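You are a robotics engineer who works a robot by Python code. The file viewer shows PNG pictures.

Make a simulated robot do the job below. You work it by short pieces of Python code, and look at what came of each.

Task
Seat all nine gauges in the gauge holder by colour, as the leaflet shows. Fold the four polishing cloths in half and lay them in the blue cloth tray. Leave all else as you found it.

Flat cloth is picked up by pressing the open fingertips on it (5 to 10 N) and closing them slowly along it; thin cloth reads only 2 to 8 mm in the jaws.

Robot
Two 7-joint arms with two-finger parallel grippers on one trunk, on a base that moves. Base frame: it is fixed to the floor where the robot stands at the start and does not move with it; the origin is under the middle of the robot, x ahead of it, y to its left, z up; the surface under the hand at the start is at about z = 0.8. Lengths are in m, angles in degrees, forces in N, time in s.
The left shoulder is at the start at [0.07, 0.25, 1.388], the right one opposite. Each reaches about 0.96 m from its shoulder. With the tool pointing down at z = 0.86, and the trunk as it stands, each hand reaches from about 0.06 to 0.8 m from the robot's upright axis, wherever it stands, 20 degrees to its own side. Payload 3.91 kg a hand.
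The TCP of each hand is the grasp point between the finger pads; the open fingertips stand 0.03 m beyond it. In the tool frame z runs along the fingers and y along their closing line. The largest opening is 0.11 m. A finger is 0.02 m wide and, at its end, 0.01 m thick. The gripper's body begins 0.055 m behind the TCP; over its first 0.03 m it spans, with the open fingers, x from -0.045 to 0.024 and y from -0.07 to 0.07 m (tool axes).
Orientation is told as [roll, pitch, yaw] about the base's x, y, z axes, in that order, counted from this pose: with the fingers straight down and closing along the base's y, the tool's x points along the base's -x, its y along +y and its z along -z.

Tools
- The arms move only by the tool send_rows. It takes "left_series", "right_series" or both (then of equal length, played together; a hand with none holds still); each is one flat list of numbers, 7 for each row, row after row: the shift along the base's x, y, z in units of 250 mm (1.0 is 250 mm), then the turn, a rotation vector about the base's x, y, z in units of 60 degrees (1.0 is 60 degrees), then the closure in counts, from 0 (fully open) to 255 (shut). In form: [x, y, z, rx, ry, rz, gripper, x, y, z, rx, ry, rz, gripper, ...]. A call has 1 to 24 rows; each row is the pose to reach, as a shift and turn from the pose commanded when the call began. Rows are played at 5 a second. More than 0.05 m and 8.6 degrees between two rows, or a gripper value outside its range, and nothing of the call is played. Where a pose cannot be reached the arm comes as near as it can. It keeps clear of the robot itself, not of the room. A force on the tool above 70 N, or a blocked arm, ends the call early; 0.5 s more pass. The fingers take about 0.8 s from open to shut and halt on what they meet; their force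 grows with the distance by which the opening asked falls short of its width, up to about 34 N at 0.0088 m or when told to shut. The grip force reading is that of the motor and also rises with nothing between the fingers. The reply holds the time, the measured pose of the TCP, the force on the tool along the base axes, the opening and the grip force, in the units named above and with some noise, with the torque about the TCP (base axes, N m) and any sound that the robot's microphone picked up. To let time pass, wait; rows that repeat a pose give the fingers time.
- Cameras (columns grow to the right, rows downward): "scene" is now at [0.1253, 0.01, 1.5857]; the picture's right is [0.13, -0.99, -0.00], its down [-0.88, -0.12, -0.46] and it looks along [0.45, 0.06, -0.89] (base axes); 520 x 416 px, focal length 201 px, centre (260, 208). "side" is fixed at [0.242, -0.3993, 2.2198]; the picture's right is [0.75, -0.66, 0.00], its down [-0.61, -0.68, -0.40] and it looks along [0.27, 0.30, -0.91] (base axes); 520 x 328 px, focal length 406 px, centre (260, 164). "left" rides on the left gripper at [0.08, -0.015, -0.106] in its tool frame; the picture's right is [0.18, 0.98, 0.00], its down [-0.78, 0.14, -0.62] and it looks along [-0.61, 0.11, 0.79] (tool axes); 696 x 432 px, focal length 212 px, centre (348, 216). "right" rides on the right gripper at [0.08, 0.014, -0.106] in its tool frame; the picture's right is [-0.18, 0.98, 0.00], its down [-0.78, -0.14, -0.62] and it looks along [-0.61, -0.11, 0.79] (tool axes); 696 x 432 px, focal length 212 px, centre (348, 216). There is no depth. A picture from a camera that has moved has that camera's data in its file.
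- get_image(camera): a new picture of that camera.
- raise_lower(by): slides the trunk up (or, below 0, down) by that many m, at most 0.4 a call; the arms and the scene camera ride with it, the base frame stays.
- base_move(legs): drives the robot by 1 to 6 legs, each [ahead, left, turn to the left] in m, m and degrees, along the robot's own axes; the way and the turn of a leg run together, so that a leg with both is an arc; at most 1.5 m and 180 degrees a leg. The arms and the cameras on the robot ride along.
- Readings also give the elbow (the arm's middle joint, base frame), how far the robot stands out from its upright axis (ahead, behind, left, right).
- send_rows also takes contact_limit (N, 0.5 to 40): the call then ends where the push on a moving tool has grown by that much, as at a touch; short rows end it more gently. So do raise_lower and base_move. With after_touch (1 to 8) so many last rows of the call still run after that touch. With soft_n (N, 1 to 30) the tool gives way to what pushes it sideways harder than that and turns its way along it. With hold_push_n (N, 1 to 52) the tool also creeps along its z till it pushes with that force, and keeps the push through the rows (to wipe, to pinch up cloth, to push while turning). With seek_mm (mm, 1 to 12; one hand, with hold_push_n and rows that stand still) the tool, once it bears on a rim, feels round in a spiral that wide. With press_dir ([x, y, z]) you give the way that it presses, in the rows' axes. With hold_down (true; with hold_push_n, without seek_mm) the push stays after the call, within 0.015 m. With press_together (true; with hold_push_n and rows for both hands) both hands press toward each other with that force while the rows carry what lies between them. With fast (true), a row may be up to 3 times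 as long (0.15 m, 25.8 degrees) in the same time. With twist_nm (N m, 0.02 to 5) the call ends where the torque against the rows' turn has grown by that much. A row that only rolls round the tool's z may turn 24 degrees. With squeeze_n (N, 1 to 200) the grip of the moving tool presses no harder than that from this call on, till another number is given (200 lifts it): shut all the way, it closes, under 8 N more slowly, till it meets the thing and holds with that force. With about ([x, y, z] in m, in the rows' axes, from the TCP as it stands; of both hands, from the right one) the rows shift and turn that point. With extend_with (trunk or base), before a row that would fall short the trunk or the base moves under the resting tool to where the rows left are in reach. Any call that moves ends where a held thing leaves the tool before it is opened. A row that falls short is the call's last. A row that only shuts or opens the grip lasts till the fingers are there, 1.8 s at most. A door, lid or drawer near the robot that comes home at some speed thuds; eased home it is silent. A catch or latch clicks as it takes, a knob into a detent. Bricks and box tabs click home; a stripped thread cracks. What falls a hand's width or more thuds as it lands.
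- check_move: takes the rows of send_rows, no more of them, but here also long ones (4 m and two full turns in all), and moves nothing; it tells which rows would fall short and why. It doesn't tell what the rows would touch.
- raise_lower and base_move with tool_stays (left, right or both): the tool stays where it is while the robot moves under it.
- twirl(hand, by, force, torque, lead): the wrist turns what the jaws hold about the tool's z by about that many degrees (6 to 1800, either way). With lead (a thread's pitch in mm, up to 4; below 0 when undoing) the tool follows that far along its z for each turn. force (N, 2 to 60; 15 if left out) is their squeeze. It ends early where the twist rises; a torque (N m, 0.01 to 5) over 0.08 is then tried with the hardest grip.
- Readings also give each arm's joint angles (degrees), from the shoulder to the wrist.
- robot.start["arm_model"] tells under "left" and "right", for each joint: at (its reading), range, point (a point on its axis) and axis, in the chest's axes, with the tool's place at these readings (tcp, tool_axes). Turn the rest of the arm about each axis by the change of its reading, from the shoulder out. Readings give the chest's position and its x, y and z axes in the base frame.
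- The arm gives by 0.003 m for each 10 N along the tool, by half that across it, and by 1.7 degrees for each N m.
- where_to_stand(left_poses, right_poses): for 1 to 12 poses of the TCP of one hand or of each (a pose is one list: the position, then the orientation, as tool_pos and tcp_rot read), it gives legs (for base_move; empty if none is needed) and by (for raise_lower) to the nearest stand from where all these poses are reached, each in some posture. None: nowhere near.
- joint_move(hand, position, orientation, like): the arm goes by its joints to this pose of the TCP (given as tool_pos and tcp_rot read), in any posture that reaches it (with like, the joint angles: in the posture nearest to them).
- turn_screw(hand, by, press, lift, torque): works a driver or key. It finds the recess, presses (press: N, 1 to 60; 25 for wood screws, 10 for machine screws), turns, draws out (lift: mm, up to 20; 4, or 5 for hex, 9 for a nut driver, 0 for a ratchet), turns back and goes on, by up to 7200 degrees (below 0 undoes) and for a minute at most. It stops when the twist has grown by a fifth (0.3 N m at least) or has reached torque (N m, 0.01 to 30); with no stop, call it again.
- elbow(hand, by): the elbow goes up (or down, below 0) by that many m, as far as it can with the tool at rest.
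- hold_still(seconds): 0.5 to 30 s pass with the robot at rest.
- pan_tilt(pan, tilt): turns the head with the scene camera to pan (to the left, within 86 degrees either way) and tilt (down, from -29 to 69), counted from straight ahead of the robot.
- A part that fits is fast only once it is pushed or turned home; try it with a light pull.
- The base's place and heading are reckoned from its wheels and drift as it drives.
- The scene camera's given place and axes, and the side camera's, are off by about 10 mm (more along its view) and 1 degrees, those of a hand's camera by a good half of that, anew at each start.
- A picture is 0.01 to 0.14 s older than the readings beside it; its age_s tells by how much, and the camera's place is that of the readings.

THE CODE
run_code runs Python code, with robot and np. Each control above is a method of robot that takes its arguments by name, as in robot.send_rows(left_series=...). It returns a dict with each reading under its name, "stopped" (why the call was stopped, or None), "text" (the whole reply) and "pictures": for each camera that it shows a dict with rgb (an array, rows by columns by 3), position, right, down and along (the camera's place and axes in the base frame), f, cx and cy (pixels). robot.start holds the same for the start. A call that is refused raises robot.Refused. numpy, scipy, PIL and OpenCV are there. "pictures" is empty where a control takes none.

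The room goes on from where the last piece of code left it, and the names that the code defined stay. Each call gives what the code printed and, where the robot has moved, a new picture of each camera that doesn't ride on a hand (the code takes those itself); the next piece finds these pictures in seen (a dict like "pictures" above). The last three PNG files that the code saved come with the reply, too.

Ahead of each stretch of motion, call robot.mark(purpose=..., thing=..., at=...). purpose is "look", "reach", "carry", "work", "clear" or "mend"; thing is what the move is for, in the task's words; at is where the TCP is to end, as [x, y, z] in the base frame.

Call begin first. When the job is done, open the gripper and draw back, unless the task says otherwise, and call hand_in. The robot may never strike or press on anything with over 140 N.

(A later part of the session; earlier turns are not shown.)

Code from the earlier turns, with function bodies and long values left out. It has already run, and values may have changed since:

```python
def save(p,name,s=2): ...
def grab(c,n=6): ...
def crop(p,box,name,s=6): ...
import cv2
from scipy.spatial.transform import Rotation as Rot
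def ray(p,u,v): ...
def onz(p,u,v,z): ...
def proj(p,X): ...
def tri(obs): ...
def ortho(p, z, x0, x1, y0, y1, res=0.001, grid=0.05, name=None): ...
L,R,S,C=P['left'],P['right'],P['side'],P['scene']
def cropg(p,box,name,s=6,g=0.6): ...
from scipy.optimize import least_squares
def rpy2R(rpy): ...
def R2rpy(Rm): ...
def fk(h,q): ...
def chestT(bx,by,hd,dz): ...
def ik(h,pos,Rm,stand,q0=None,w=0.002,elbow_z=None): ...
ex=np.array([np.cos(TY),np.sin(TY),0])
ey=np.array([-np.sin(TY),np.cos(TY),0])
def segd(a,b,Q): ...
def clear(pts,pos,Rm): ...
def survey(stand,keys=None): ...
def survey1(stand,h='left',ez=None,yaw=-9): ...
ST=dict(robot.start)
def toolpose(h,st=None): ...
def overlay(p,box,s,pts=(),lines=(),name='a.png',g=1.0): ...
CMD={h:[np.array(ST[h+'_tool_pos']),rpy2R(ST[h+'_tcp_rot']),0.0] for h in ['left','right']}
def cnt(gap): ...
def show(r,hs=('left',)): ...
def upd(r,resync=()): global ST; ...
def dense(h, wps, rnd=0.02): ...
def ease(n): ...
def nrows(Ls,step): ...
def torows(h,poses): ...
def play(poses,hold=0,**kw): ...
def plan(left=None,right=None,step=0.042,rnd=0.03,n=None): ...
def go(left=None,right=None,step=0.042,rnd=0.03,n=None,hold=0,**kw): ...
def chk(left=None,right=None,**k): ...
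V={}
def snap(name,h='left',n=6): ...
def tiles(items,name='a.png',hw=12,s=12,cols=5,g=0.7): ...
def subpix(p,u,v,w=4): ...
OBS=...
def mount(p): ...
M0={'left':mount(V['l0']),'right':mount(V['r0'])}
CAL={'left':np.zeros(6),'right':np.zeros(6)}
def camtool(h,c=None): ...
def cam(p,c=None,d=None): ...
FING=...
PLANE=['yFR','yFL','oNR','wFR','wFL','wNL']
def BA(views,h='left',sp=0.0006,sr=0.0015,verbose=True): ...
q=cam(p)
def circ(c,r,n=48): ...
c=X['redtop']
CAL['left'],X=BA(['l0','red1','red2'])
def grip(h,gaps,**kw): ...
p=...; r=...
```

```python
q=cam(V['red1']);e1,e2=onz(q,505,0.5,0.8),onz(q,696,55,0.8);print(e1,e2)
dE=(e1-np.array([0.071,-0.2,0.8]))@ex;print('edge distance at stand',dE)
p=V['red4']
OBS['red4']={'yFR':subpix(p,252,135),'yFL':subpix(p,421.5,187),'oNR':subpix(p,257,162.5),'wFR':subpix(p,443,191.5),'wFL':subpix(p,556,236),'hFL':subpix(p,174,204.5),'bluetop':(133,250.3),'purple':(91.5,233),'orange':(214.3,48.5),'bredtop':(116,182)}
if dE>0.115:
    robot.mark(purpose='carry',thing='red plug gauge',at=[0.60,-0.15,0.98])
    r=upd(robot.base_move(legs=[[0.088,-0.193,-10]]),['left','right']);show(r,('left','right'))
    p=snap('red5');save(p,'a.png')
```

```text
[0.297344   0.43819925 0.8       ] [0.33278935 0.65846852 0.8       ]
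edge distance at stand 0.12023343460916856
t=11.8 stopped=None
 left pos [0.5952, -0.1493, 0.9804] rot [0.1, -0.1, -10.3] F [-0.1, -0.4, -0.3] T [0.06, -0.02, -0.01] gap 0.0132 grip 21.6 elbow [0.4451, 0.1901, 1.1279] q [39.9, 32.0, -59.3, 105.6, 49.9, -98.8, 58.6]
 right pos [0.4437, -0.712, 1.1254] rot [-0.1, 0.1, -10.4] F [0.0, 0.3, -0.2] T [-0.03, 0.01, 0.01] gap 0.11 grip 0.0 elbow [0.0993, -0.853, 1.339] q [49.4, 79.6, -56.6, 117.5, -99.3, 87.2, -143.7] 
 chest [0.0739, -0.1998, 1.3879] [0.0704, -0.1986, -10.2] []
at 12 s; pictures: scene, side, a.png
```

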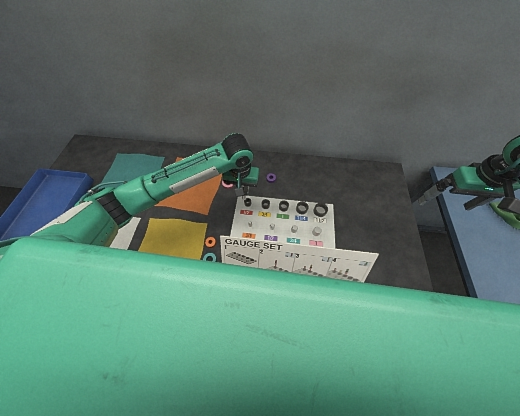

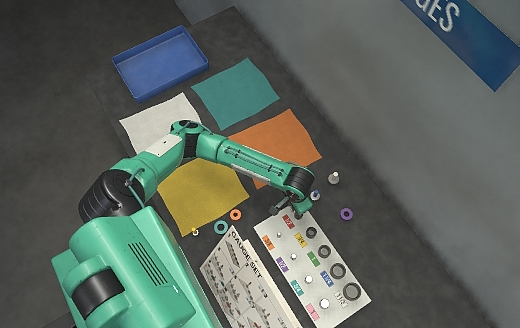

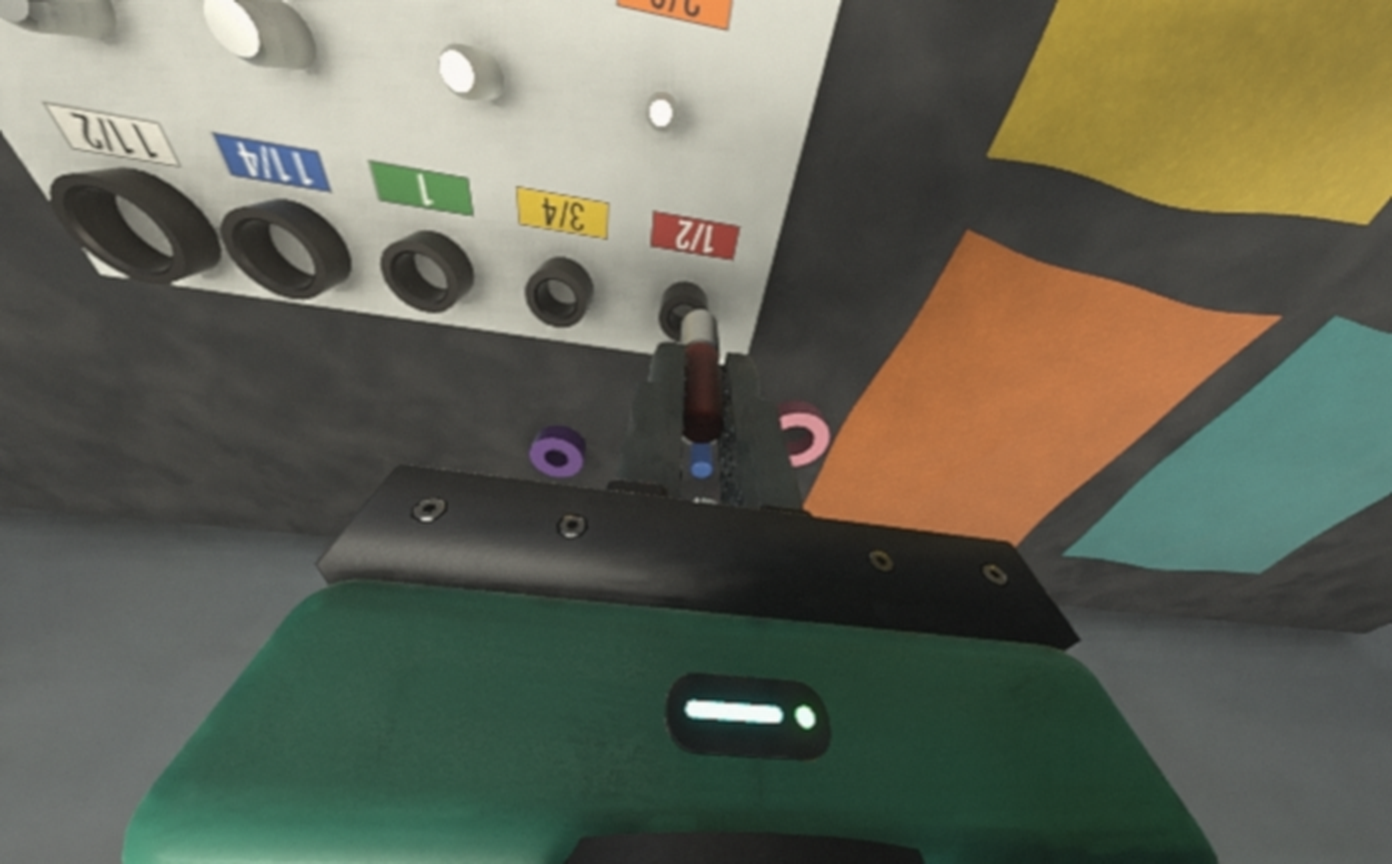

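```python
from scipy.ndimage import map_coordinates
p=V['red5']
OBS['red5']={'yFR':subpix(p,493.5,78),'yFL':subpix(p,684,112.5),'oNR':subpix(p,483.5,114.5),'purple':(278.2,228.8),'bluetop':(350.7,234)}
def BA(views,h='left',sp=0.0006,sr=0.0015,verbose=True,group=None,fixcal=False):
    names=sorted({n for k in views for n in OBS[k] if sum(n in OBS[j] for j in views)>1})
    X0=np.array([tri([(cam(V[k]),*OBS[k][n]) for k in views if n in OBS[k]])[0] for n in names])
    nv=len(views);old=[k in OLD for k in views]
    def f(x,det=False):
        c=x[:6];w,zt,dg,zp=x[6:10];dr=x[10:13];D=x[13:13+6*nv].reshape(-1,6);X=x[13+6*nv:].reshape(-1,3);e=[];dd={}
        Xo=(X-[0.07,-0.2,0])@Rot.from_euler('z',dr[2]).as_matrix().T+[0.07+dr[0],-0.2+dr[1],0]
        for k,d,o in zip(views,D,old):
            q=cam(V[k],c,d);idx=[i for i,n in enumerate(names) if n in OBS[k]]
            ee=proj(q,(Xo if o else X)[idx])-np.array([OBS[k][names[i]] for i in idx]);e.append(ee.ravel()/0.35);dd[k]={names[i]:np.round(a,1).tolist() for i,a in zip(idx,ee)}
        ct=camtool(h,c);fe=np.array([proj(ct,[sx*w,sy*(g+dg)/2,zt])-[u,v] for g,sx,sy,u,v in FING[h]]);e.append(fe.ravel()/0.5)
        e+=[c[:3]/0.012,c[3:]/0.005,dr/0.01,[(w-0.01)/0.001,(zt-0.03)/0.001,dg/0.001],D[:,:3].ravel()/sr,D[:,3:].ravel()/sp,[(X[i,2]-zp)/0.001 for i,n in enumerate(names) if n in PLANE]]
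        zh=np.array([X[i,2] for i,n in enumerate(names) if n.startswith(('lab','hF','hN'))]);e.append((zh-zh.mean())/0.0003)
        if det: return dd,fe
        return np.concatenate(e)
    s=least_squares(f,np.r_[CAL[h],0.01,0.03,0,0.8,0,0,0,np.zeros(6*nv),X0.ravel()],x_scale='jac',loss='soft_l1')
    x=s.x;X=dict(zip(names,x[13+6*nv:].reshape(-1,3)))
    if verbose:
        print('cal deg',np.round(np.degrees(x[:3]),2),'mm',np.round(x[3:6]*1000,1),'finger',np.round(x[6:10],4),'drift',np.round(x[10:13],4),'cost',s.cost)
        dd,fe=f(x,True);print('finger res',np.round(fe,1).tolist())
        for k,d in zip(views,x[13:13+6*nv].reshape(-1,6)): print(k,np.round(np.degrees(d[:3]),2),np.round(d[3:]*1000,1),{n:v for n,v in dd[k].items() if max(map(abs,v))>0.55})
        print({n:np.round(X[n],4).tolist() for n in X})
    return x[:6],X
OLD={'l0','red1','red2','red3','red4'}
def subpixc(p,u,v,ch,w=3):
    g=np.float32(np.asarray(p['rgb'])[...,ch]);c=np.array([[[u-0.5,v-0.5]]],np.float32);cv2.cornerSubPix(g,c,(w,w),(-1,-1),(3,40,0.01));return tuple(c[0,0]+0.5)
for k,d in {'red5':{'labR1':(326.5,105.5),'labR2':(370,113),'labR3':(367.5,130.5),'labR4':(325.5,123.5),'labY1':(258,93),'labY2':(304.5,101),'labY3':(304,120),'labY4':(260,112.5),'labO3':(364.5,15)},
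 'red4':{'labR1':(95,132),'labR2':(143,144.5),'labR3':(145.5,159),'labR4':(99.5,146),'labY1':(16.5,109),'labY2':(71.5,124),'labY3':(76,139.5),'labY4':(25,126),'labO3':(96.5,64),'labO2':(89.5,41),'labO1':(24,18)},
 'l0':{'labR1':(55,95),'labR2':(99,108.5),'labR3':(103,121.5),'labR4':(61.5,109.5),'labY2':(33,87.5),'labY3':(39.3,103),'labO3':(50.5,31),'labO2':(41.5,10)}}.items():
    for n,uv in d.items(): OBS[k][n]=subpixc(V[k],*uv,2)
CAL['left'],X=BA(['l0','red1','red2','red4','red5'])
def silfit(q,c0,r0,zb,zt,fit_zt=False,skip=None,chan=None,sign=1,rng=3.0,ang=None):
    g=np.asarray(q['rgb']).mean(2) if chan is None else chan
    def hull(x):
        pts=np.r_[proj(q,circ([x[0],x[1],zb],x[2],72)),proj(q,circ([x[0],x[1],x[3]],x[2],72))]
        return cv2.convexHull(pts.astype(np.float32))[:,0].astype(float)
    def sd(H,pts):
        E=np.roll(H,-1,0)-H;N=np.stack([E[:,1],-E[:,0]],1);N/=np.linalg.norm(N,axis=1)[:,None]+1e-12
        if ((H[0]-H.mean(0))@N[0])<0:N=-N
        return np.max(np.einsum('ijk,jk->ij',pts[:,None]-H[None],N),1)
    x=np.array([c0[0],c0[1],r0,zt])
    for it,rg in enumerate([rng*1.5,rng,2,2]):
        H=hull(x);c=H.mean(0);E=[]
        for a in np.arange(0,360,4):
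            if ang and not ang(a): continue
            d=np.array([np.cos(np.radians(a)),np.sin(np.radians(a))]);ts=np.arange(0,90,0.1);s_=sd(H,c+ts[:,None]*d);t0=ts[np.argmin(abs(s_))]
            ts=t0+np.arange(-rg,rg,0.1);pp=c+ts[:,None]*d
            if skip and skip(*(c+t0*d)): continue
            v=map_coordinates(g,[pp[:,1]-0.5,pp[:,0]-0.5],order=3,mode='nearest',prefilter=False);dv=sign*np.gradient(v)*10;i=np.argmax(dv)
            if dv[i]>8 and 0<i<len(ts)-1:E.append(pp[i])
        E=np.array(E)
        def f(y):
            z=np.r_[y[:3],y[3] if fit_zt else zt];Hh=np.r_[proj(q,circ([z[0],z[1],zb],z[2],72)),proj(q,circ([z[0],z[1],z[3]],z[2],72))]
            idx=cv2.convexHull(Hh.astype(np.float32),returnPoints=False)[:,0]
            return sd(Hh[idx],E)
        s=least_squares(f,x,loss='soft_l1',f_scale=0.3,x_scale=0.001,diff_step=1e-5);x=s.x
    return x,np.median(abs(s.fun)),len(E)
q=cam(V['red5']);zh=np.mean([X[n][2] for n in X if n.startswith('lab')]);print('holder top',zh)
B={};lines=[]
for n,uv,r0 in [('red',(341,157),0.0165),('yellow',(277,148),0.02),('green',(209,139),0.023),('blue',(136,128),0.027),('white',(57,116),0.03)]:
    c=onz(q,*uv,zh+0.025)
    x,e,m=silfit(q,c,r0,zh,zh+0.025,fit_zt=(n!='red'),skip=(lambda u,v:u>339 and v>153) if n=='red' else None);B[n]=x;print(n,np.round(x,4),e,m)
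    lines+=[circ([x[0],x[1],zh],x[2]),circ([x[0],x[1],x[3]],x[2])]
overlay(q,(10,70,400,190),4,lines=lines,g=0.6);
```

```text
cal deg [-0.29 -0.1   0.03] mm [-3.4 -0.4  1.2] finger [0.0095 0.03   0.0012 0.8002] drift [-0.     -0.0009  0.003 ] cost 29.433895846114503
finger res [[-0.5, 0.4], [0.1, -0.8], [0.5, -0.2], [0.2, 0.4], [0.1, 0.3], [-0.3, -0.2], [-0.5, -0.1], [0.0, -0.1], [0.3, 0.1]]
l0 [ 0.07 -0.03  0.05] [ 0.2 -0.1 -0.2] {'bredtop': [-0.2, 0.6], 'labO2': [0.9, 0.5], 'labR4': [-0.7, -0.1]}
red1 [-0.05  0.12 -0.02] [-0.3  0.1 -0.3] {}
red2 [-0.02 -0.06 -0.08] [-0.2 -0.2  0.1] {'orange': [0.6, 1.0], 'purple': [-0.9, -0.1]}
red4 [0.01 0.02 0.01] [ 0.3  0.2 -0. ] {}
red5 [ 0.   -0.01  0.  ] [-0.  -0.   0.5] {}
{'bluetop': [0.7169, -0.1476, 0.8729], 'bredtop': [0.626, -0.1592, 0.8334], 'greentop': [0.3334, 0.3226, 0.8908], 'hFL': [0.6731, -0.1156, 0.8104], 'labO2': [0.4718, -0.1333, 0.8104], 'labO3': [0.4923, -0.1359, 0.8104], 'labR1': [0.5692, -0.176, 0.8104], 'labR2': [0.5779, -0.1248, 0.8104], 'labR3': [0.597, -0.1278, 0.8103], 'labR4': [0.5889, -0.179, 0.8103], 'labY1': [0.5562, -0.2527, 0.8104], 'labY2': [0.5647, -0.2016, 0.8105], 'labY3': [0.5847, -0.2051, 0.8104], 'labY4': [0.576, -0.2566, 0.8103], 'oNR': [0.5821, 0.0181, 0.8], 'orange': [0.4564, -0.0076, 0.8162], 'purple': [0.7574, -0.2706, 0.816], 'redtop': [0.4149, 0.3058, 0.8725], 'wFL': [0.6366, 0.5505, 0.801], 'wFR': [0.5822, 0.3017, 0.7999], 'wNL': [0.3596, 0.6112, 0.8001], 'yFL': [0.5798, 0.2635, 0.8006], 'yFR': [0.544, 0.0141, 0.7995]}
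holder top 0.8103749023793512
red [ 0.6253 -0.1588  0.0152  0.8354] 0.1124619743110451 61
yellow [ 0.6131 -0.236   0.0181  0.8339] 0.06488436796042162 90
green [ 0.6003 -0.3132  0.0209  0.834 ] 0.08247039437984874 90
blue [ 0.5875 -0.3904  0.0251  0.834 ] 0.0838465301455367 90
white [ 0.5748 -0.4676  0.0281  0.834 ] 0.06179587194458143 72
at 12 s; pictures: a.png
```

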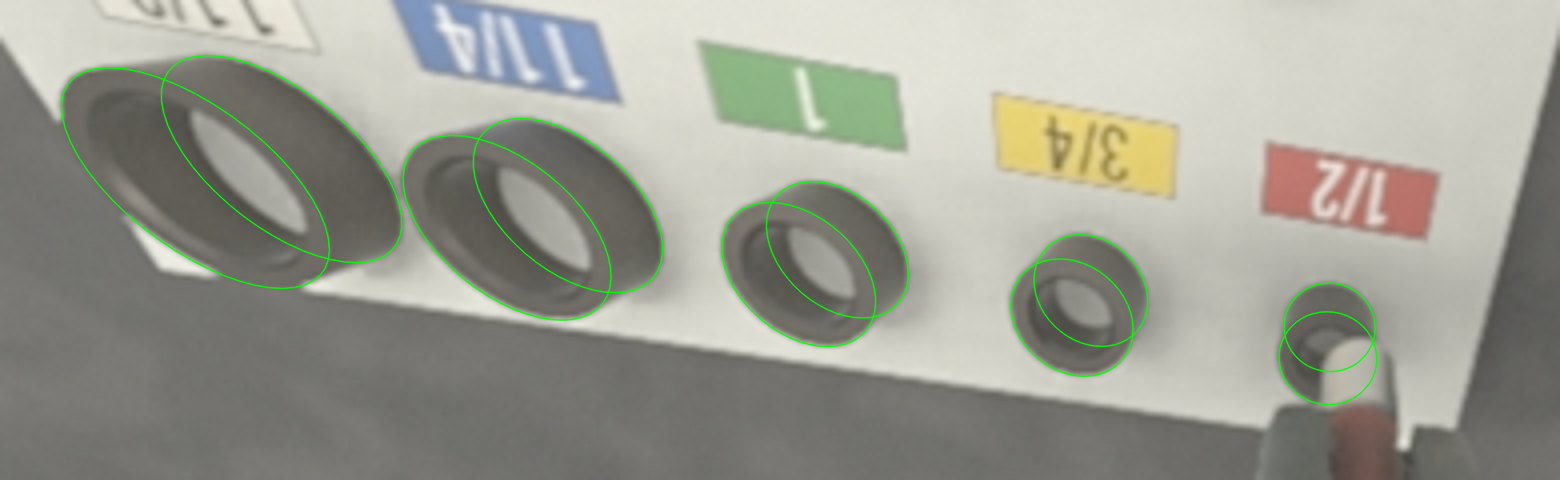

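```python
B['red'][:2]=2*B['yellow'][:2]-B['green'][:2];B['red'][3]=0.834
robot.mark(purpose='carry',thing='red plug gauge',at=[0.626,-0.159,0.916])
r=go([([0.6258,-0.1588,0.935],[0,0,-9.5],None),([0.6258,-0.1588,0.916],None,None)],step=0.03,rnd=0.02);show(r)
p=snap('red6');q=cam(p);t,Rm=toolpose('left')
b=B['red']
overlay(q,(315,120,385,230),12,lines=[circ([b[0],b[1],zh],0.0152),circ([b[0],b[1],b[3]],0.0152),circ(t+Rm@[0,0,0.0715],0.0078),circ(t+Rm@[0,0,-0.0015],0.0066)],g=0.6);
cropg(p,(315,120,385,230),'b.png',12,0.6)
```

```text
t=13.5 stopped=None
 left pos [0.6253, -0.1595, 0.9167] rot [0.1, 0.0, -9.7] F [-0.5, 0.3, -0.6] T [-0.04, -0.06, 0.0] gap 0.0132 grip 21.6 elbow [0.443, 0.166, 1.1131] q [38.8, 28.2, -61.0, 93.7, 46.4, -91.4, 53.6] 
 chest [0.0738, -0.1994, 1.388] [0.0704, -0.1983, -10.1] ["left joints allow a turn about the tool's z of: [240.0, -160.0]"]
at 14 s; pictures: scene, side, a.png, b.png
```

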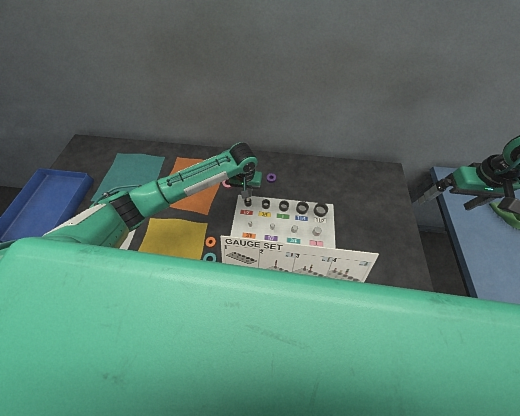

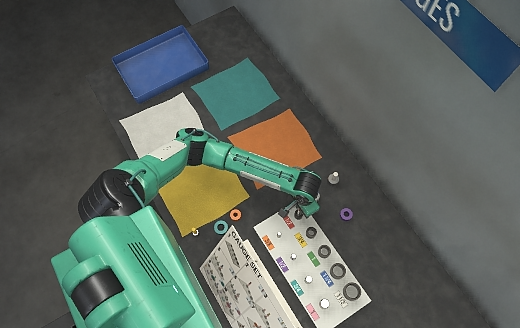

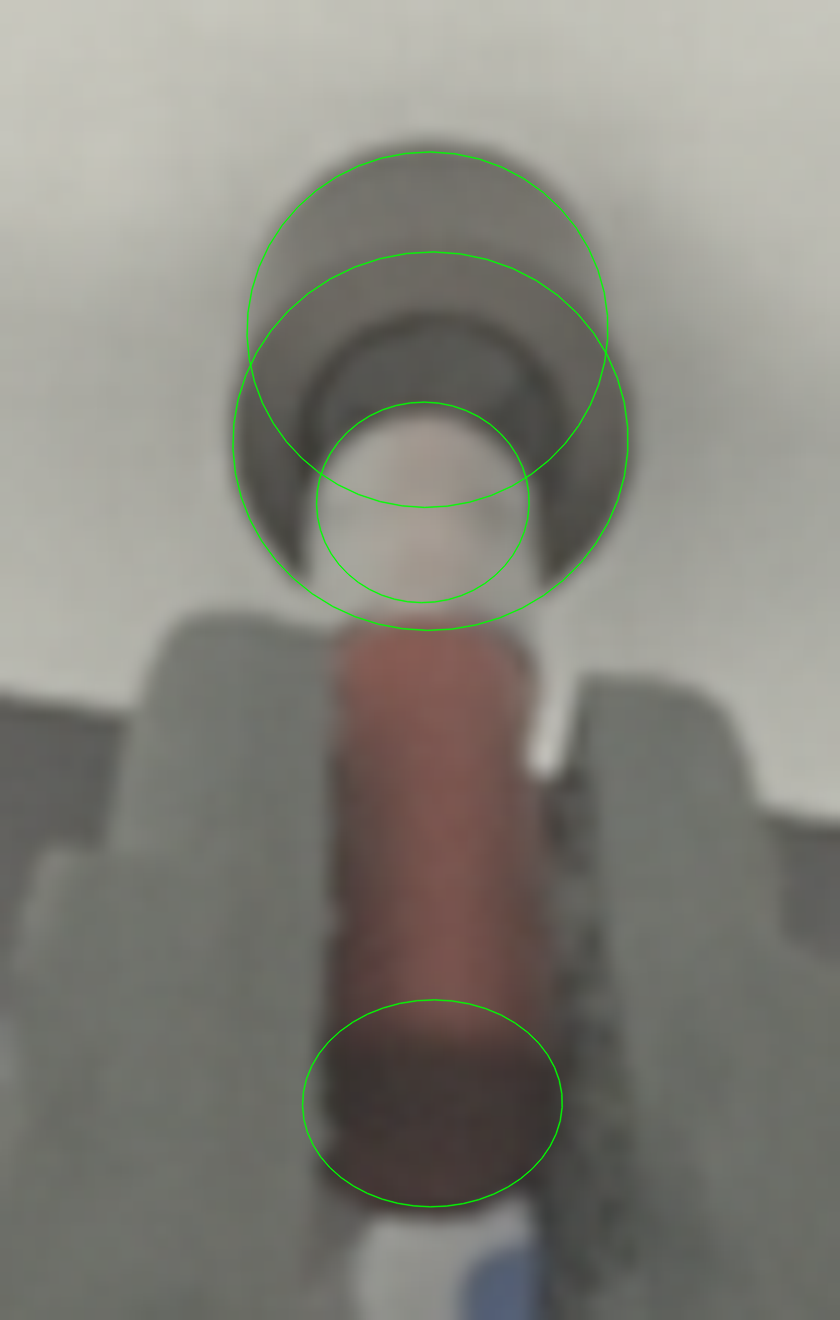

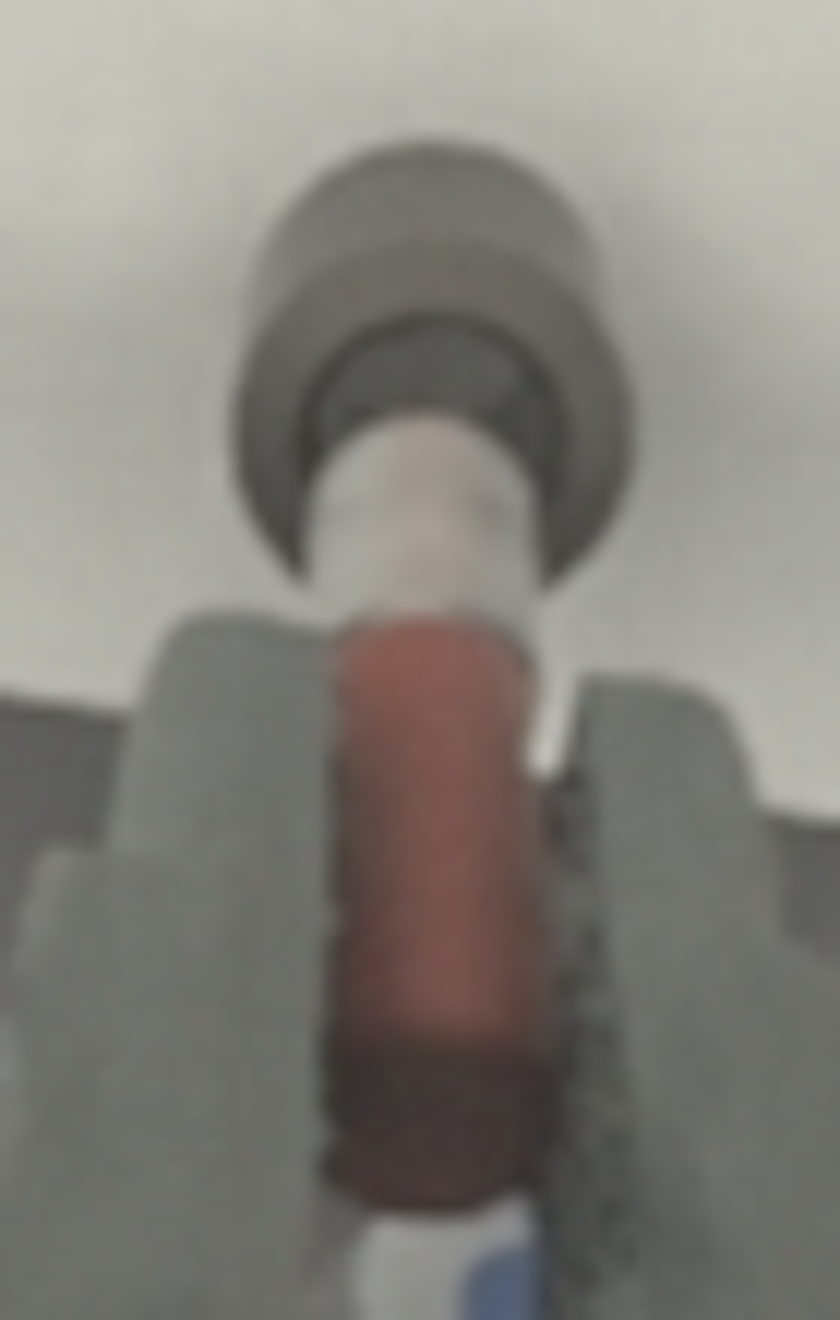

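```python
def line(h,target,step,**kw):
    p,Rm,g=CMD[h];target=np.array(target,float);n=max(1,int(np.ceil(np.linalg.norm(target-p)/step)))
    return play({h:[(p+(target-p)*(i+1)/n,Rm,g) for i in range(n)]},**kw)
def descend(h,xy,z,step=0.004,**kw):
    p,Rm,g=CMD[h];n=max(1,int(np.ceil(abs(z-p[2])/step)))
    return play({h:[(np.array([xy[0],xy[1],p[2]+(z-p[2])*(i+1)/n]),Rm,g) for i in range(n)]},**kw)
robot.mark(purpose='work',thing='red plug gauge',at=[0.625,-0.159,0.882])
r=descend('left',[0.6254,-0.1581],0.878,contact_limit=7);show(r)
p=snap('red7');cropg(p,(300,120,400,230),'b.png',9,0.6)
```

```text
!! stop/off stopped in row 10 (left hand): the force on the tool changed by as much as was asked; the commanded pose now lies on the row's line, as far along as the tool got []
t=16.2 stopped=stopped in row 10 (left hand): the force on the tool changed by as much as was asked; the commanded pose now lies on the row's line, as far along as the tool got
 left pos [0.6252, -0.1583, 0.8829] rot [0.1, 0.0, -9.7] F [-0.4, 0.0, -0.3] T [-0.02, -0.04, 0.0] gap 0.0132 grip 21.4 elbow [0.4349, 0.162, 1.1031] q [37.0, 27.2, -61.8, 89.9, 44.5, -87.7, 52.1] 
 chest [0.0736, -0.1995, 1.3879] [0.0704, -0.1983, -10.1] ["left joints allow a turn about the tool's z of: [240.0, -160.0]", "stopped in row 10 (left hand): the force on the tool changed by as much as was asked; the commanded pose now lies on the row's line, as far along as the tool got"]
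at 16 s; pictures: scene, side, b.png
```

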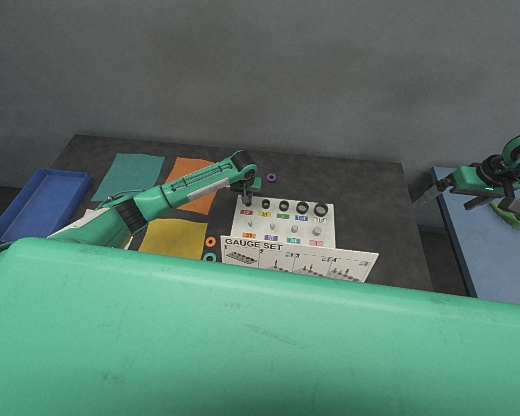

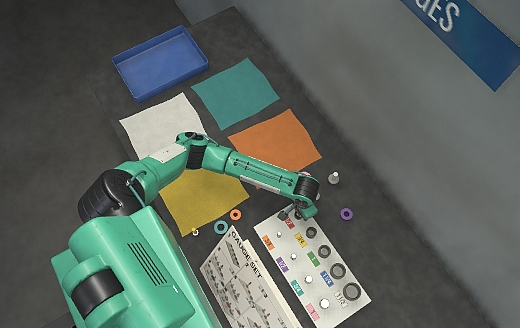

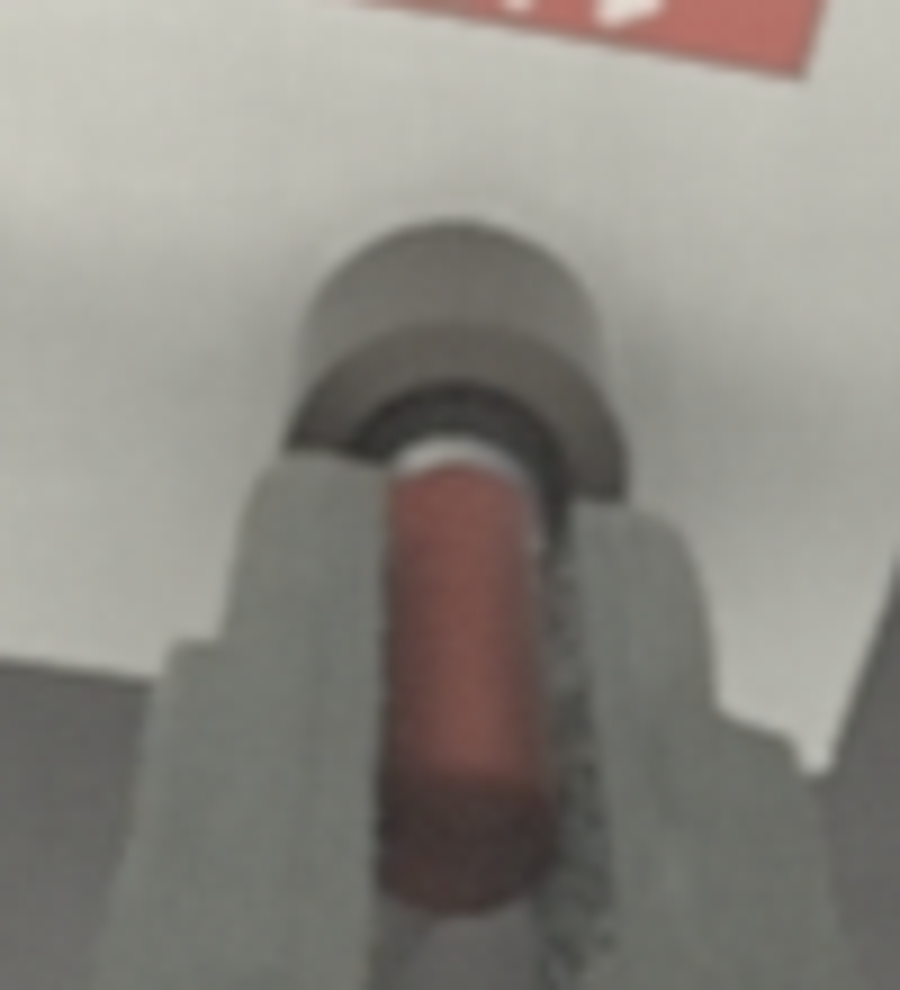

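```python
LT=np.array([0.389,-0.100,1.062]);LB=np.array([0.242,-0.078,0.805])
LEAF=np.array([LB+(LT-LB)*a-ey*b for a in np.linspace(0,1,16) for b in np.linspace(0,0.46,47)])
def stand():
    c=ST['chest position'];b=ST['robot x, y, heading'];return (b[0],b[1],b[2],c[2]-1.388)
def simulate(h,poses,q=None,st=None,verbose=True):
    q=np.array(ST[h+'_joint angles'] if q is None else q);st=st or stand();out=[]
    for pos,Rm,g in poses:
        q,e,er,pts=ik(h,pos,Rm,st,q0=q)
        body=[pos+Rm@np.array([a,b,c]) for a in(-0.045,0.024) for b in(-0.07,0.07) for c in(-0.055,-0.11)]
        cb=min(np.min(np.linalg.norm(LEAF-b_,axis=1)) for b_ in body)
        out.append((*clear(pts,pos,Rm),cb,e))
    out=np.array(out)
    if verbose: print('min clear arm %.3f cam %.3f body %.3f, max err %.4f; end q'%(out[:,0].min(),out[:,1].min(),out[:,2].min(),out[:,3].max()),np.round(q),'elbow',np.round(pts[3],3))
    return out
ZH=zh
robot.mark(purpose='clear',thing='red plug gauge',at=[0.625,-0.158,0.94])
r=grip('left',[0.034])
w=[([0.625,-0.158,0.945],None,0.034),([0.55,0.035,0.975],None,0.05),([0.312,0.033,0.975],None,0.05)]
simulate('left',plan(w)['left']);chk(w)
robot.mark(purpose='reach',thing='yellow plug gauge',at=[0.312,0.033,0.975])
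r=go(w);show(r)
p=snap('yel1');save(p,'a.png')
```

```text
min clear arm 0.076 cam 0.100 body 0.054, max err 0.0292; end q [ -33.   11.    0.  141.   11. -112.   10.] elbow [0.003 0.144 1.048]
left hand would fall short: row 13, 14, 15 (row 13: joint 4 at its end (1 is at the shoulder); short by 0.009 m and 0.0 degrees; the last pose is in reach with the trunk moved by 0.05 m; with extend_with the robot looks for a place from which the rows are in reach)
!! off ['left']
t=19.8 stopped=None
 left pos [0.3496, 0.0331, 0.9743] rot [0.3, -0.1, -9.5] F [-0.2, -0.2, 0.2] T [0.02, -0.04, 0.01] gap 0.0503 grip 0.1 elbow [0.2779, 0.3909, 1.229] q [7.4, 68.5, -58.5, 144.0, 36.4, -82.8, 71.4] 
 chest [0.0722, -0.198, 1.3879] [0.0704, -0.1983, -10.2] ['left hand out of reach, approached as far as the arm can: row 13 (row 13: joint 4 at its end (1 is at the shoulder); short by 0.009 m and 0.0 degrees)', "left joints allow a turn about the tool's z of: [250.0, -180.0]"]
at 20 s; pictures: scene, side, a.png
```

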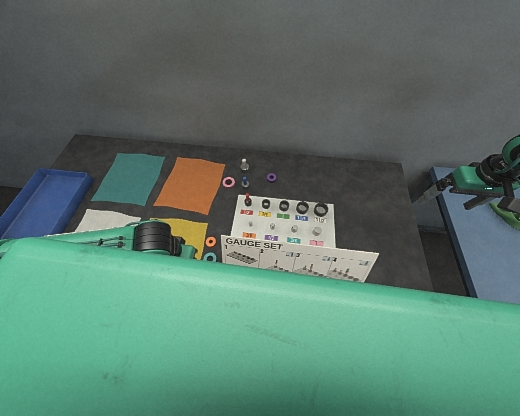

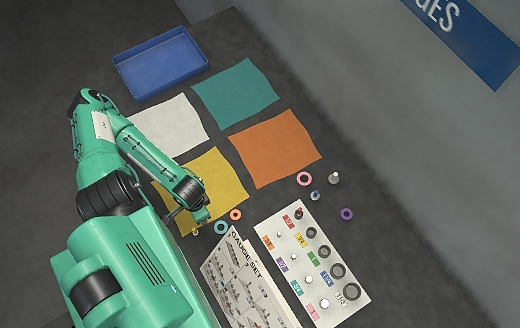

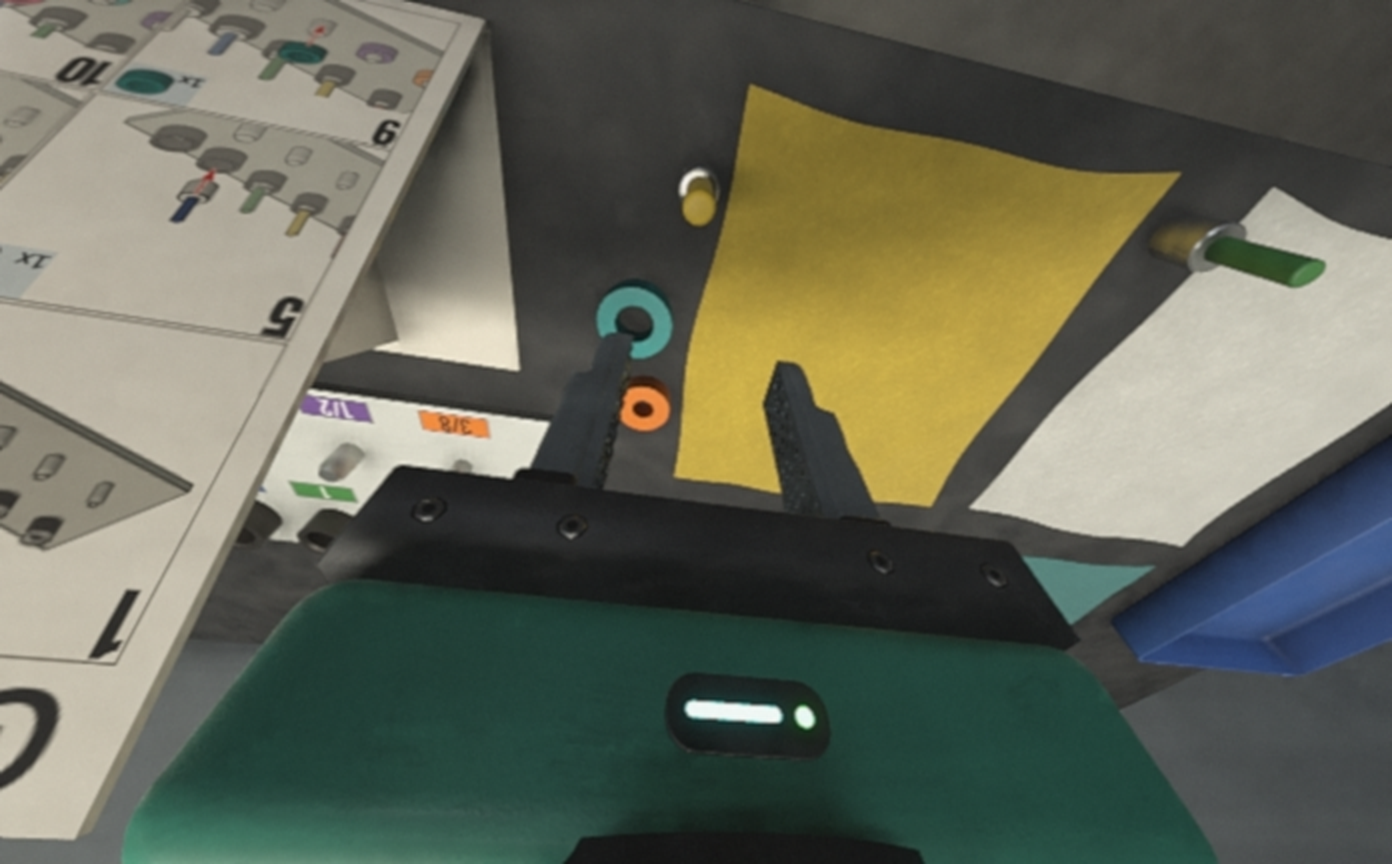

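```python
p=V['yel1'];q=cam(p)
cropg(p,(325,70,375,125),'a.png',14,0.7)
cropg(V['red1'],(0,0,110,30),'b.png',12,0.7)
for z in (0.87,0.88,0.89): print(z,onz(q,349.3,103.5,z))
for z in (0.825,0.835): print(z,onz(q,349.5,94,z))
print('green',tri([(q,653,136),(cam(V['red2']),*OBS['red2']['greentop']),(cam(V['red1']),*OBS['red1']['greentop'])]))
print('leaflet edge', onz(q,244,10,0.805), onz(q,40,418,1.03), tri([(q,40,418),(S,190+425/10,215+100/10)]))
```

```text
0.87 [0.30952701 0.03230564 0.87      ]
0.88 [0.30768921 0.03219556 0.88      ]
0.89 [0.30585141 0.03208547 0.89      ]
0.825 [0.3088505  0.03287239 0.825     ]
0.835 [0.30736569 0.03275949 0.835     ]
green (array([0.33239369, 0.32604692, 0.87181284]), [array([ 2.5, -1.8]), array([-3.8,  3.9]), array([0.6, 1.1])])
leaflet edge [ 0.24453564 -0.06605125  0.805     ] [ 0.61427525 -0.32601329  1.03      ] (array([ 0.39547143, -0.10473927,  1.05941588]), [array([-9.8, -4.7]), array([ 0.2, -1.4])])
at 20 s; pictures: a.png, b.png
```

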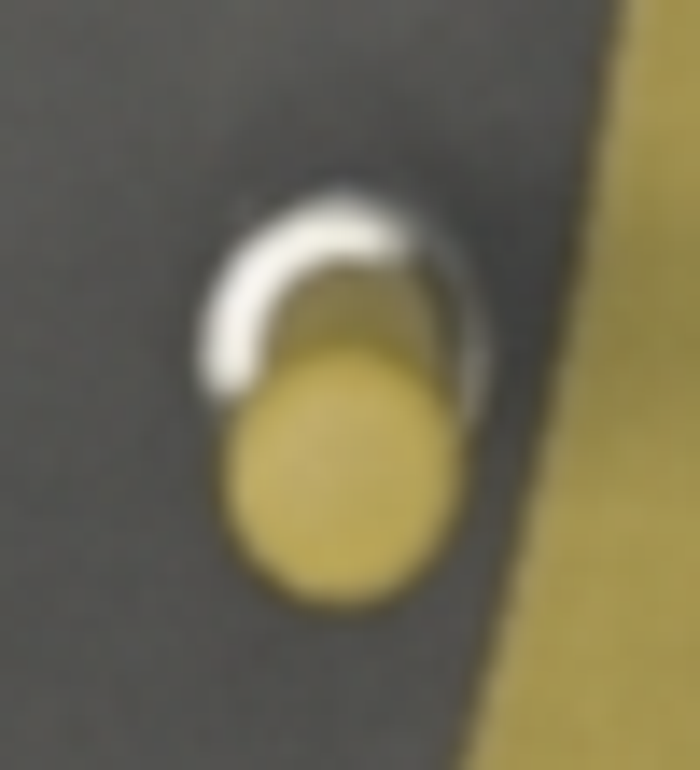

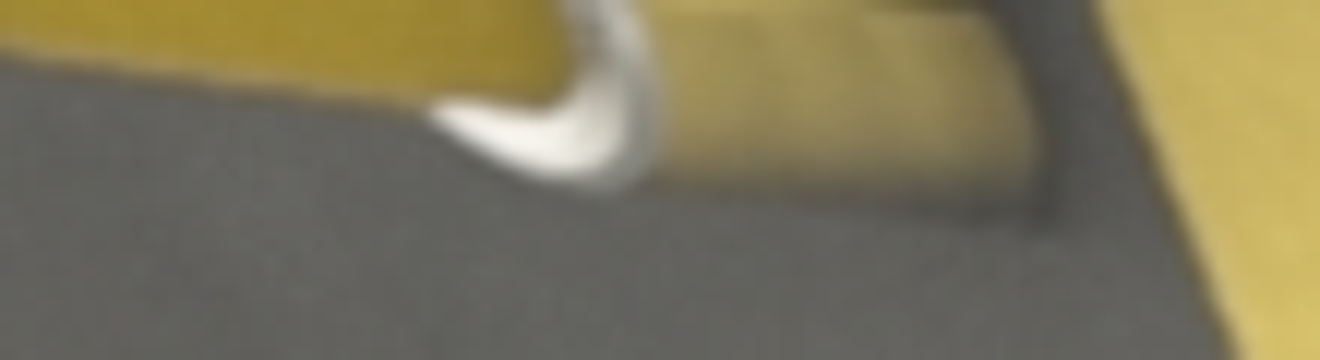

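```python
def ok(left=None,right=None,**k):
    po=plan(left,right,**k)
    for h in po:
        if len(po[h])>24: po[h]=[po[h][i] for i in np.round(np.linspace(0,len(po[h])-1,24)).astype(int)]
    t=robot.check_move(**{h+'_series':torows(h,po[h]) for h in po})['text']
    if 'every row is in reach' not in t: print('CHECK:',t);return False
    return True
w=[([0.322,0.0315,0.918],None,0.045),([0.3098,0.0326,0.893],None,0.04),([0.3098,0.0326,0.870],None,0.034)]
if ok(w):
    robot.mark(purpose='reach',thing='yellow plug gauge',at=[0.31,0.0326,0.87])
    r=go(w,step=0.026,rnd=0.015);show(r)
    p=snap('yel2');q=cam(p);t,Rm=toolpose('left')
    overlay(q,(300,130,400,250),9,lines=[circ([t[0],t[1],0.873],0.0068),circ([t[0],t[1],0.829],0.0105),circ([t[0],t[1],0.80],0.0105)],g=0.6)
    save(p,'b.png')
```

```text
t=21.9 stopped=None
 left pos [0.3103, 0.0329, 0.8701] rot [0.0, 0.3, -9.6] F [-0.3, 0.1, 0.2] T [-0.02, -0.04, 0.0] gap 0.0351 grip 0.2 elbow [0.251, 0.377, 1.1881] q [-0.1, 62.6, -66.0, 131.8, 22.3, -72.7, 72.1] 
 chest [0.072, -0.1981, 1.3883] [0.0704, -0.1983, -10.1] ["left joints allow a turn about the tool's z of: [280.0, -180.0]"]
at 22 s; pictures: scene, side, a.png, b.png
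```

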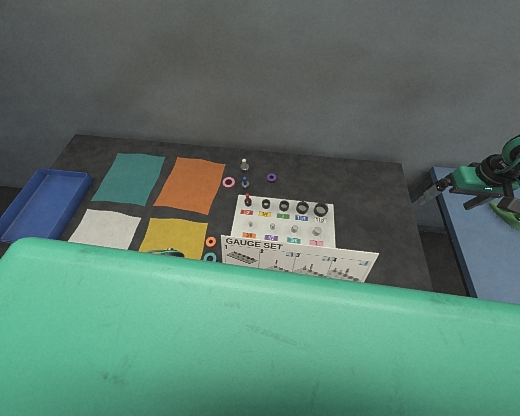

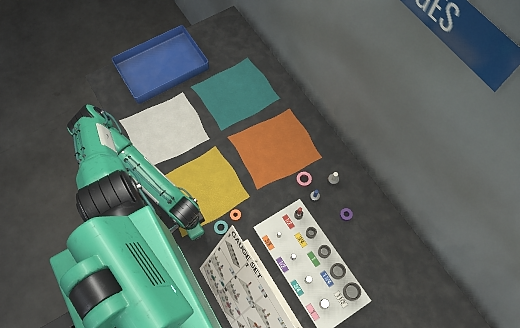

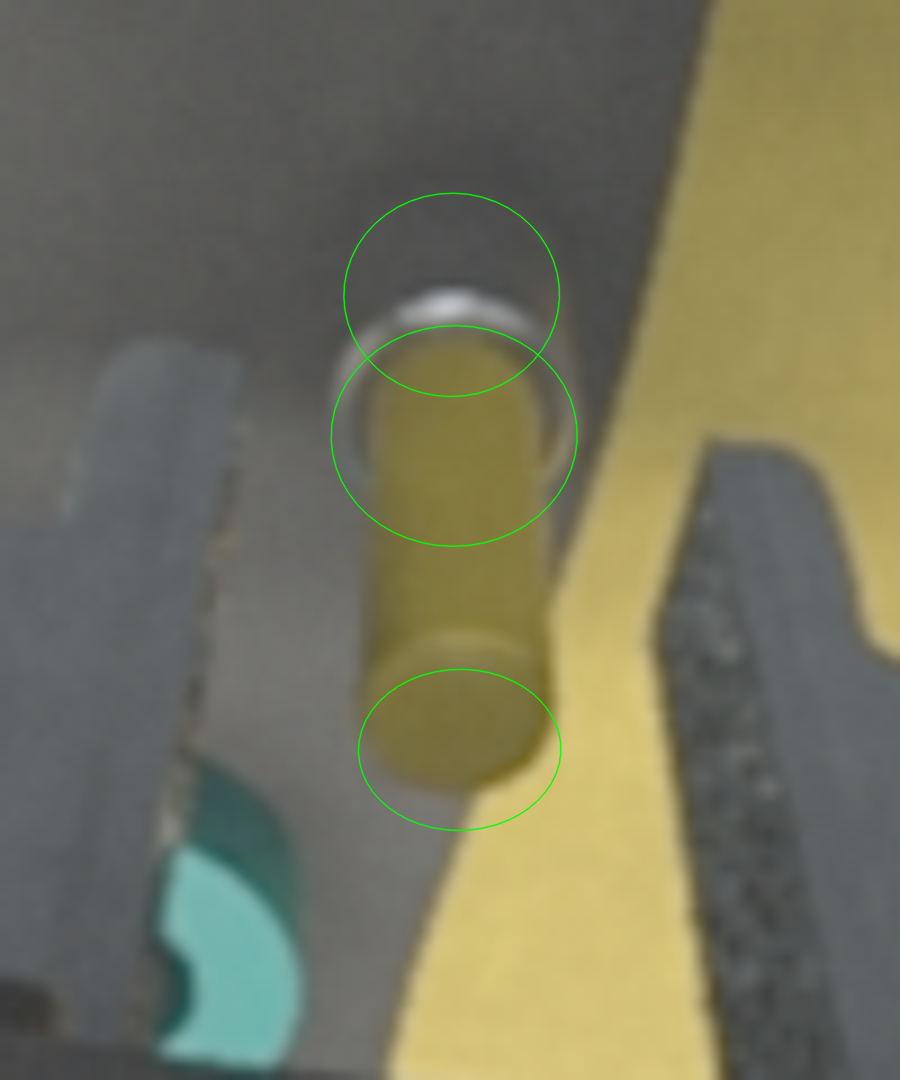

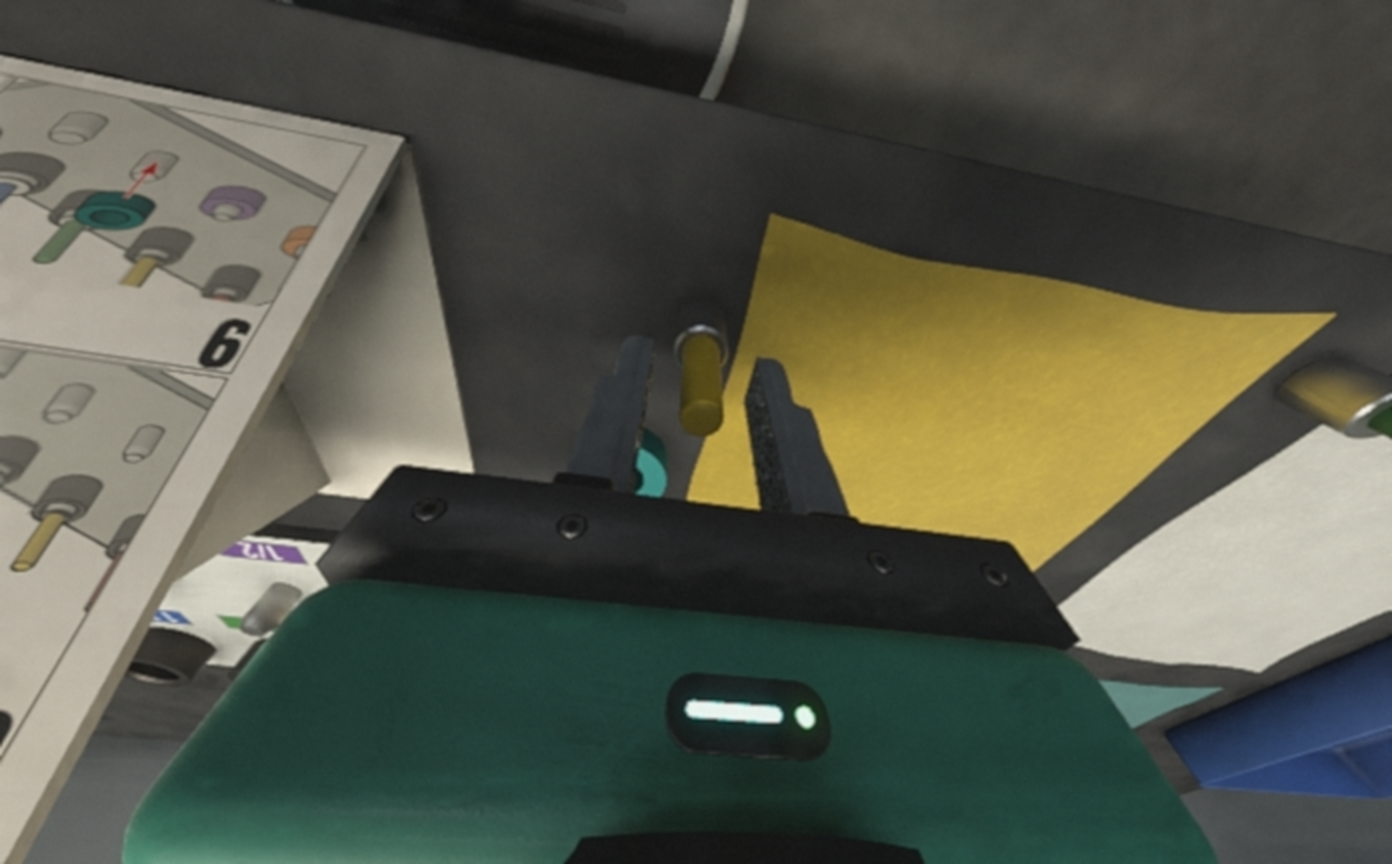

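```python
q1,q2=cam(V['yel1']),cam(V['yel2'])
print('top',tri([(q1,349.4,104.1),(q2,350.7,209.1)]))
print('sh',tri([(q1,349.6,95),(q2,350.7,174.4)]))
print('yNR',tri([(q1,*subpix(q1,375,42)),(q2,*subpix(q2,385.5,106.5))]))
print('yNL',tri([(q1,*subpix(q1,591,86.5)),(q2,*subpix(q2,668,157))]))
```

```text
top (array([0.31028901, 0.0325854 , 0.8684462 ]), [array([ 0.2, -0. ]), array([-0.3,  0. ])])
sh (array([0.31029559, 0.03311484, 0.82153649]), [array([ 0.1, -0. ]), array([-0.1,  0. ])])
yNR (array([0.26589681, 0.05895135, 0.79659669]), [array([ 0.1, -0. ]), array([-0.1,  0. ])])
yNL (array([0.30191934, 0.30694814, 0.79959889]), [array([ 0., -0.]), array([-0.,  0.])])
at 22 s; pictures: none, as the robot has not moved
```

```python
robot.mark(purpose='reach',thing='yellow plug gauge',at=[0.31,0.0326,0.87])
r=grip('left',[0.022,0.014,0.0]);show(r)
def hover_view(name,key,tipd,rb):
    p=snap(name);q=cam(p);t,Rm=toolpose('left');b=B[key]
    overlay(q,(305,110,395,220),10,lines=[circ([b[0],b[1],ZH],b[2]),circ([b[0],b[1],b[3]],b[2]),circ(t+Rm@[0,0,tipd],rb)],g=0.6)
    return q
b=B['yellow']
w=[([0.312,0.0326,0.90],None,None),([0.37,0.035,0.95],None,None),([0.53,0.02,0.97],None,None),([0.585,-0.2,0.965],None,None),([b[0],b[1]+0.0006,0.945],None,None),([b[0],b[1]+0.0006,0.919],None,None)]
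if 0.009<r['left_finger_gap']<0.017 and ok(w):
    robot.mark(purpose='carry',thing='yellow plug gauge',at=[b[0],b[1],0.919])
    r=go(w,rnd=0.025);show(r)
    q=hover_view('yel3','yellow',0.074,0.0105)
```

```text
t=23.8 stopped=None
 left pos [0.3103, 0.0325, 0.8705] rot [0.2, 0.0, -9.6] F [-0.4, 0.2, 0.2] T [-0.03, -0.06, 0.0] gap 0.0132 grip 22.7 elbow [0.2512, 0.376, 1.187] q [-0.2, 62.4, -66.0, 132.0, 21.9, -73.0, 72.2] 
 chest [0.0721, -0.1981, 1.3883] [0.0704, -0.1983, -10.1] ["left joints allow a turn about the tool's z of: [280.0, -180.0]"]
t=27.7 stopped=None
 left pos [0.6139, -0.2362, 0.9184] rot [0.0, 0.1, -9.4] F [-0.3, 0.0, -0.5] T [0.0, -0.05, 0.01] gap 0.0132 grip 22.4 elbow [0.4541, 0.1009, 1.1011] q [40.2, 18.7, -62.8, 88.9, 43.4, -93.6, 57.6] 
 chest [0.0739, -0.1998, 1.3886] [0.0704, -0.1983, -10.2] ["left joints allow a turn about the tool's z of: [250.0, -150.0]"]
at 28 s; pictures: scene, side, a.png
```

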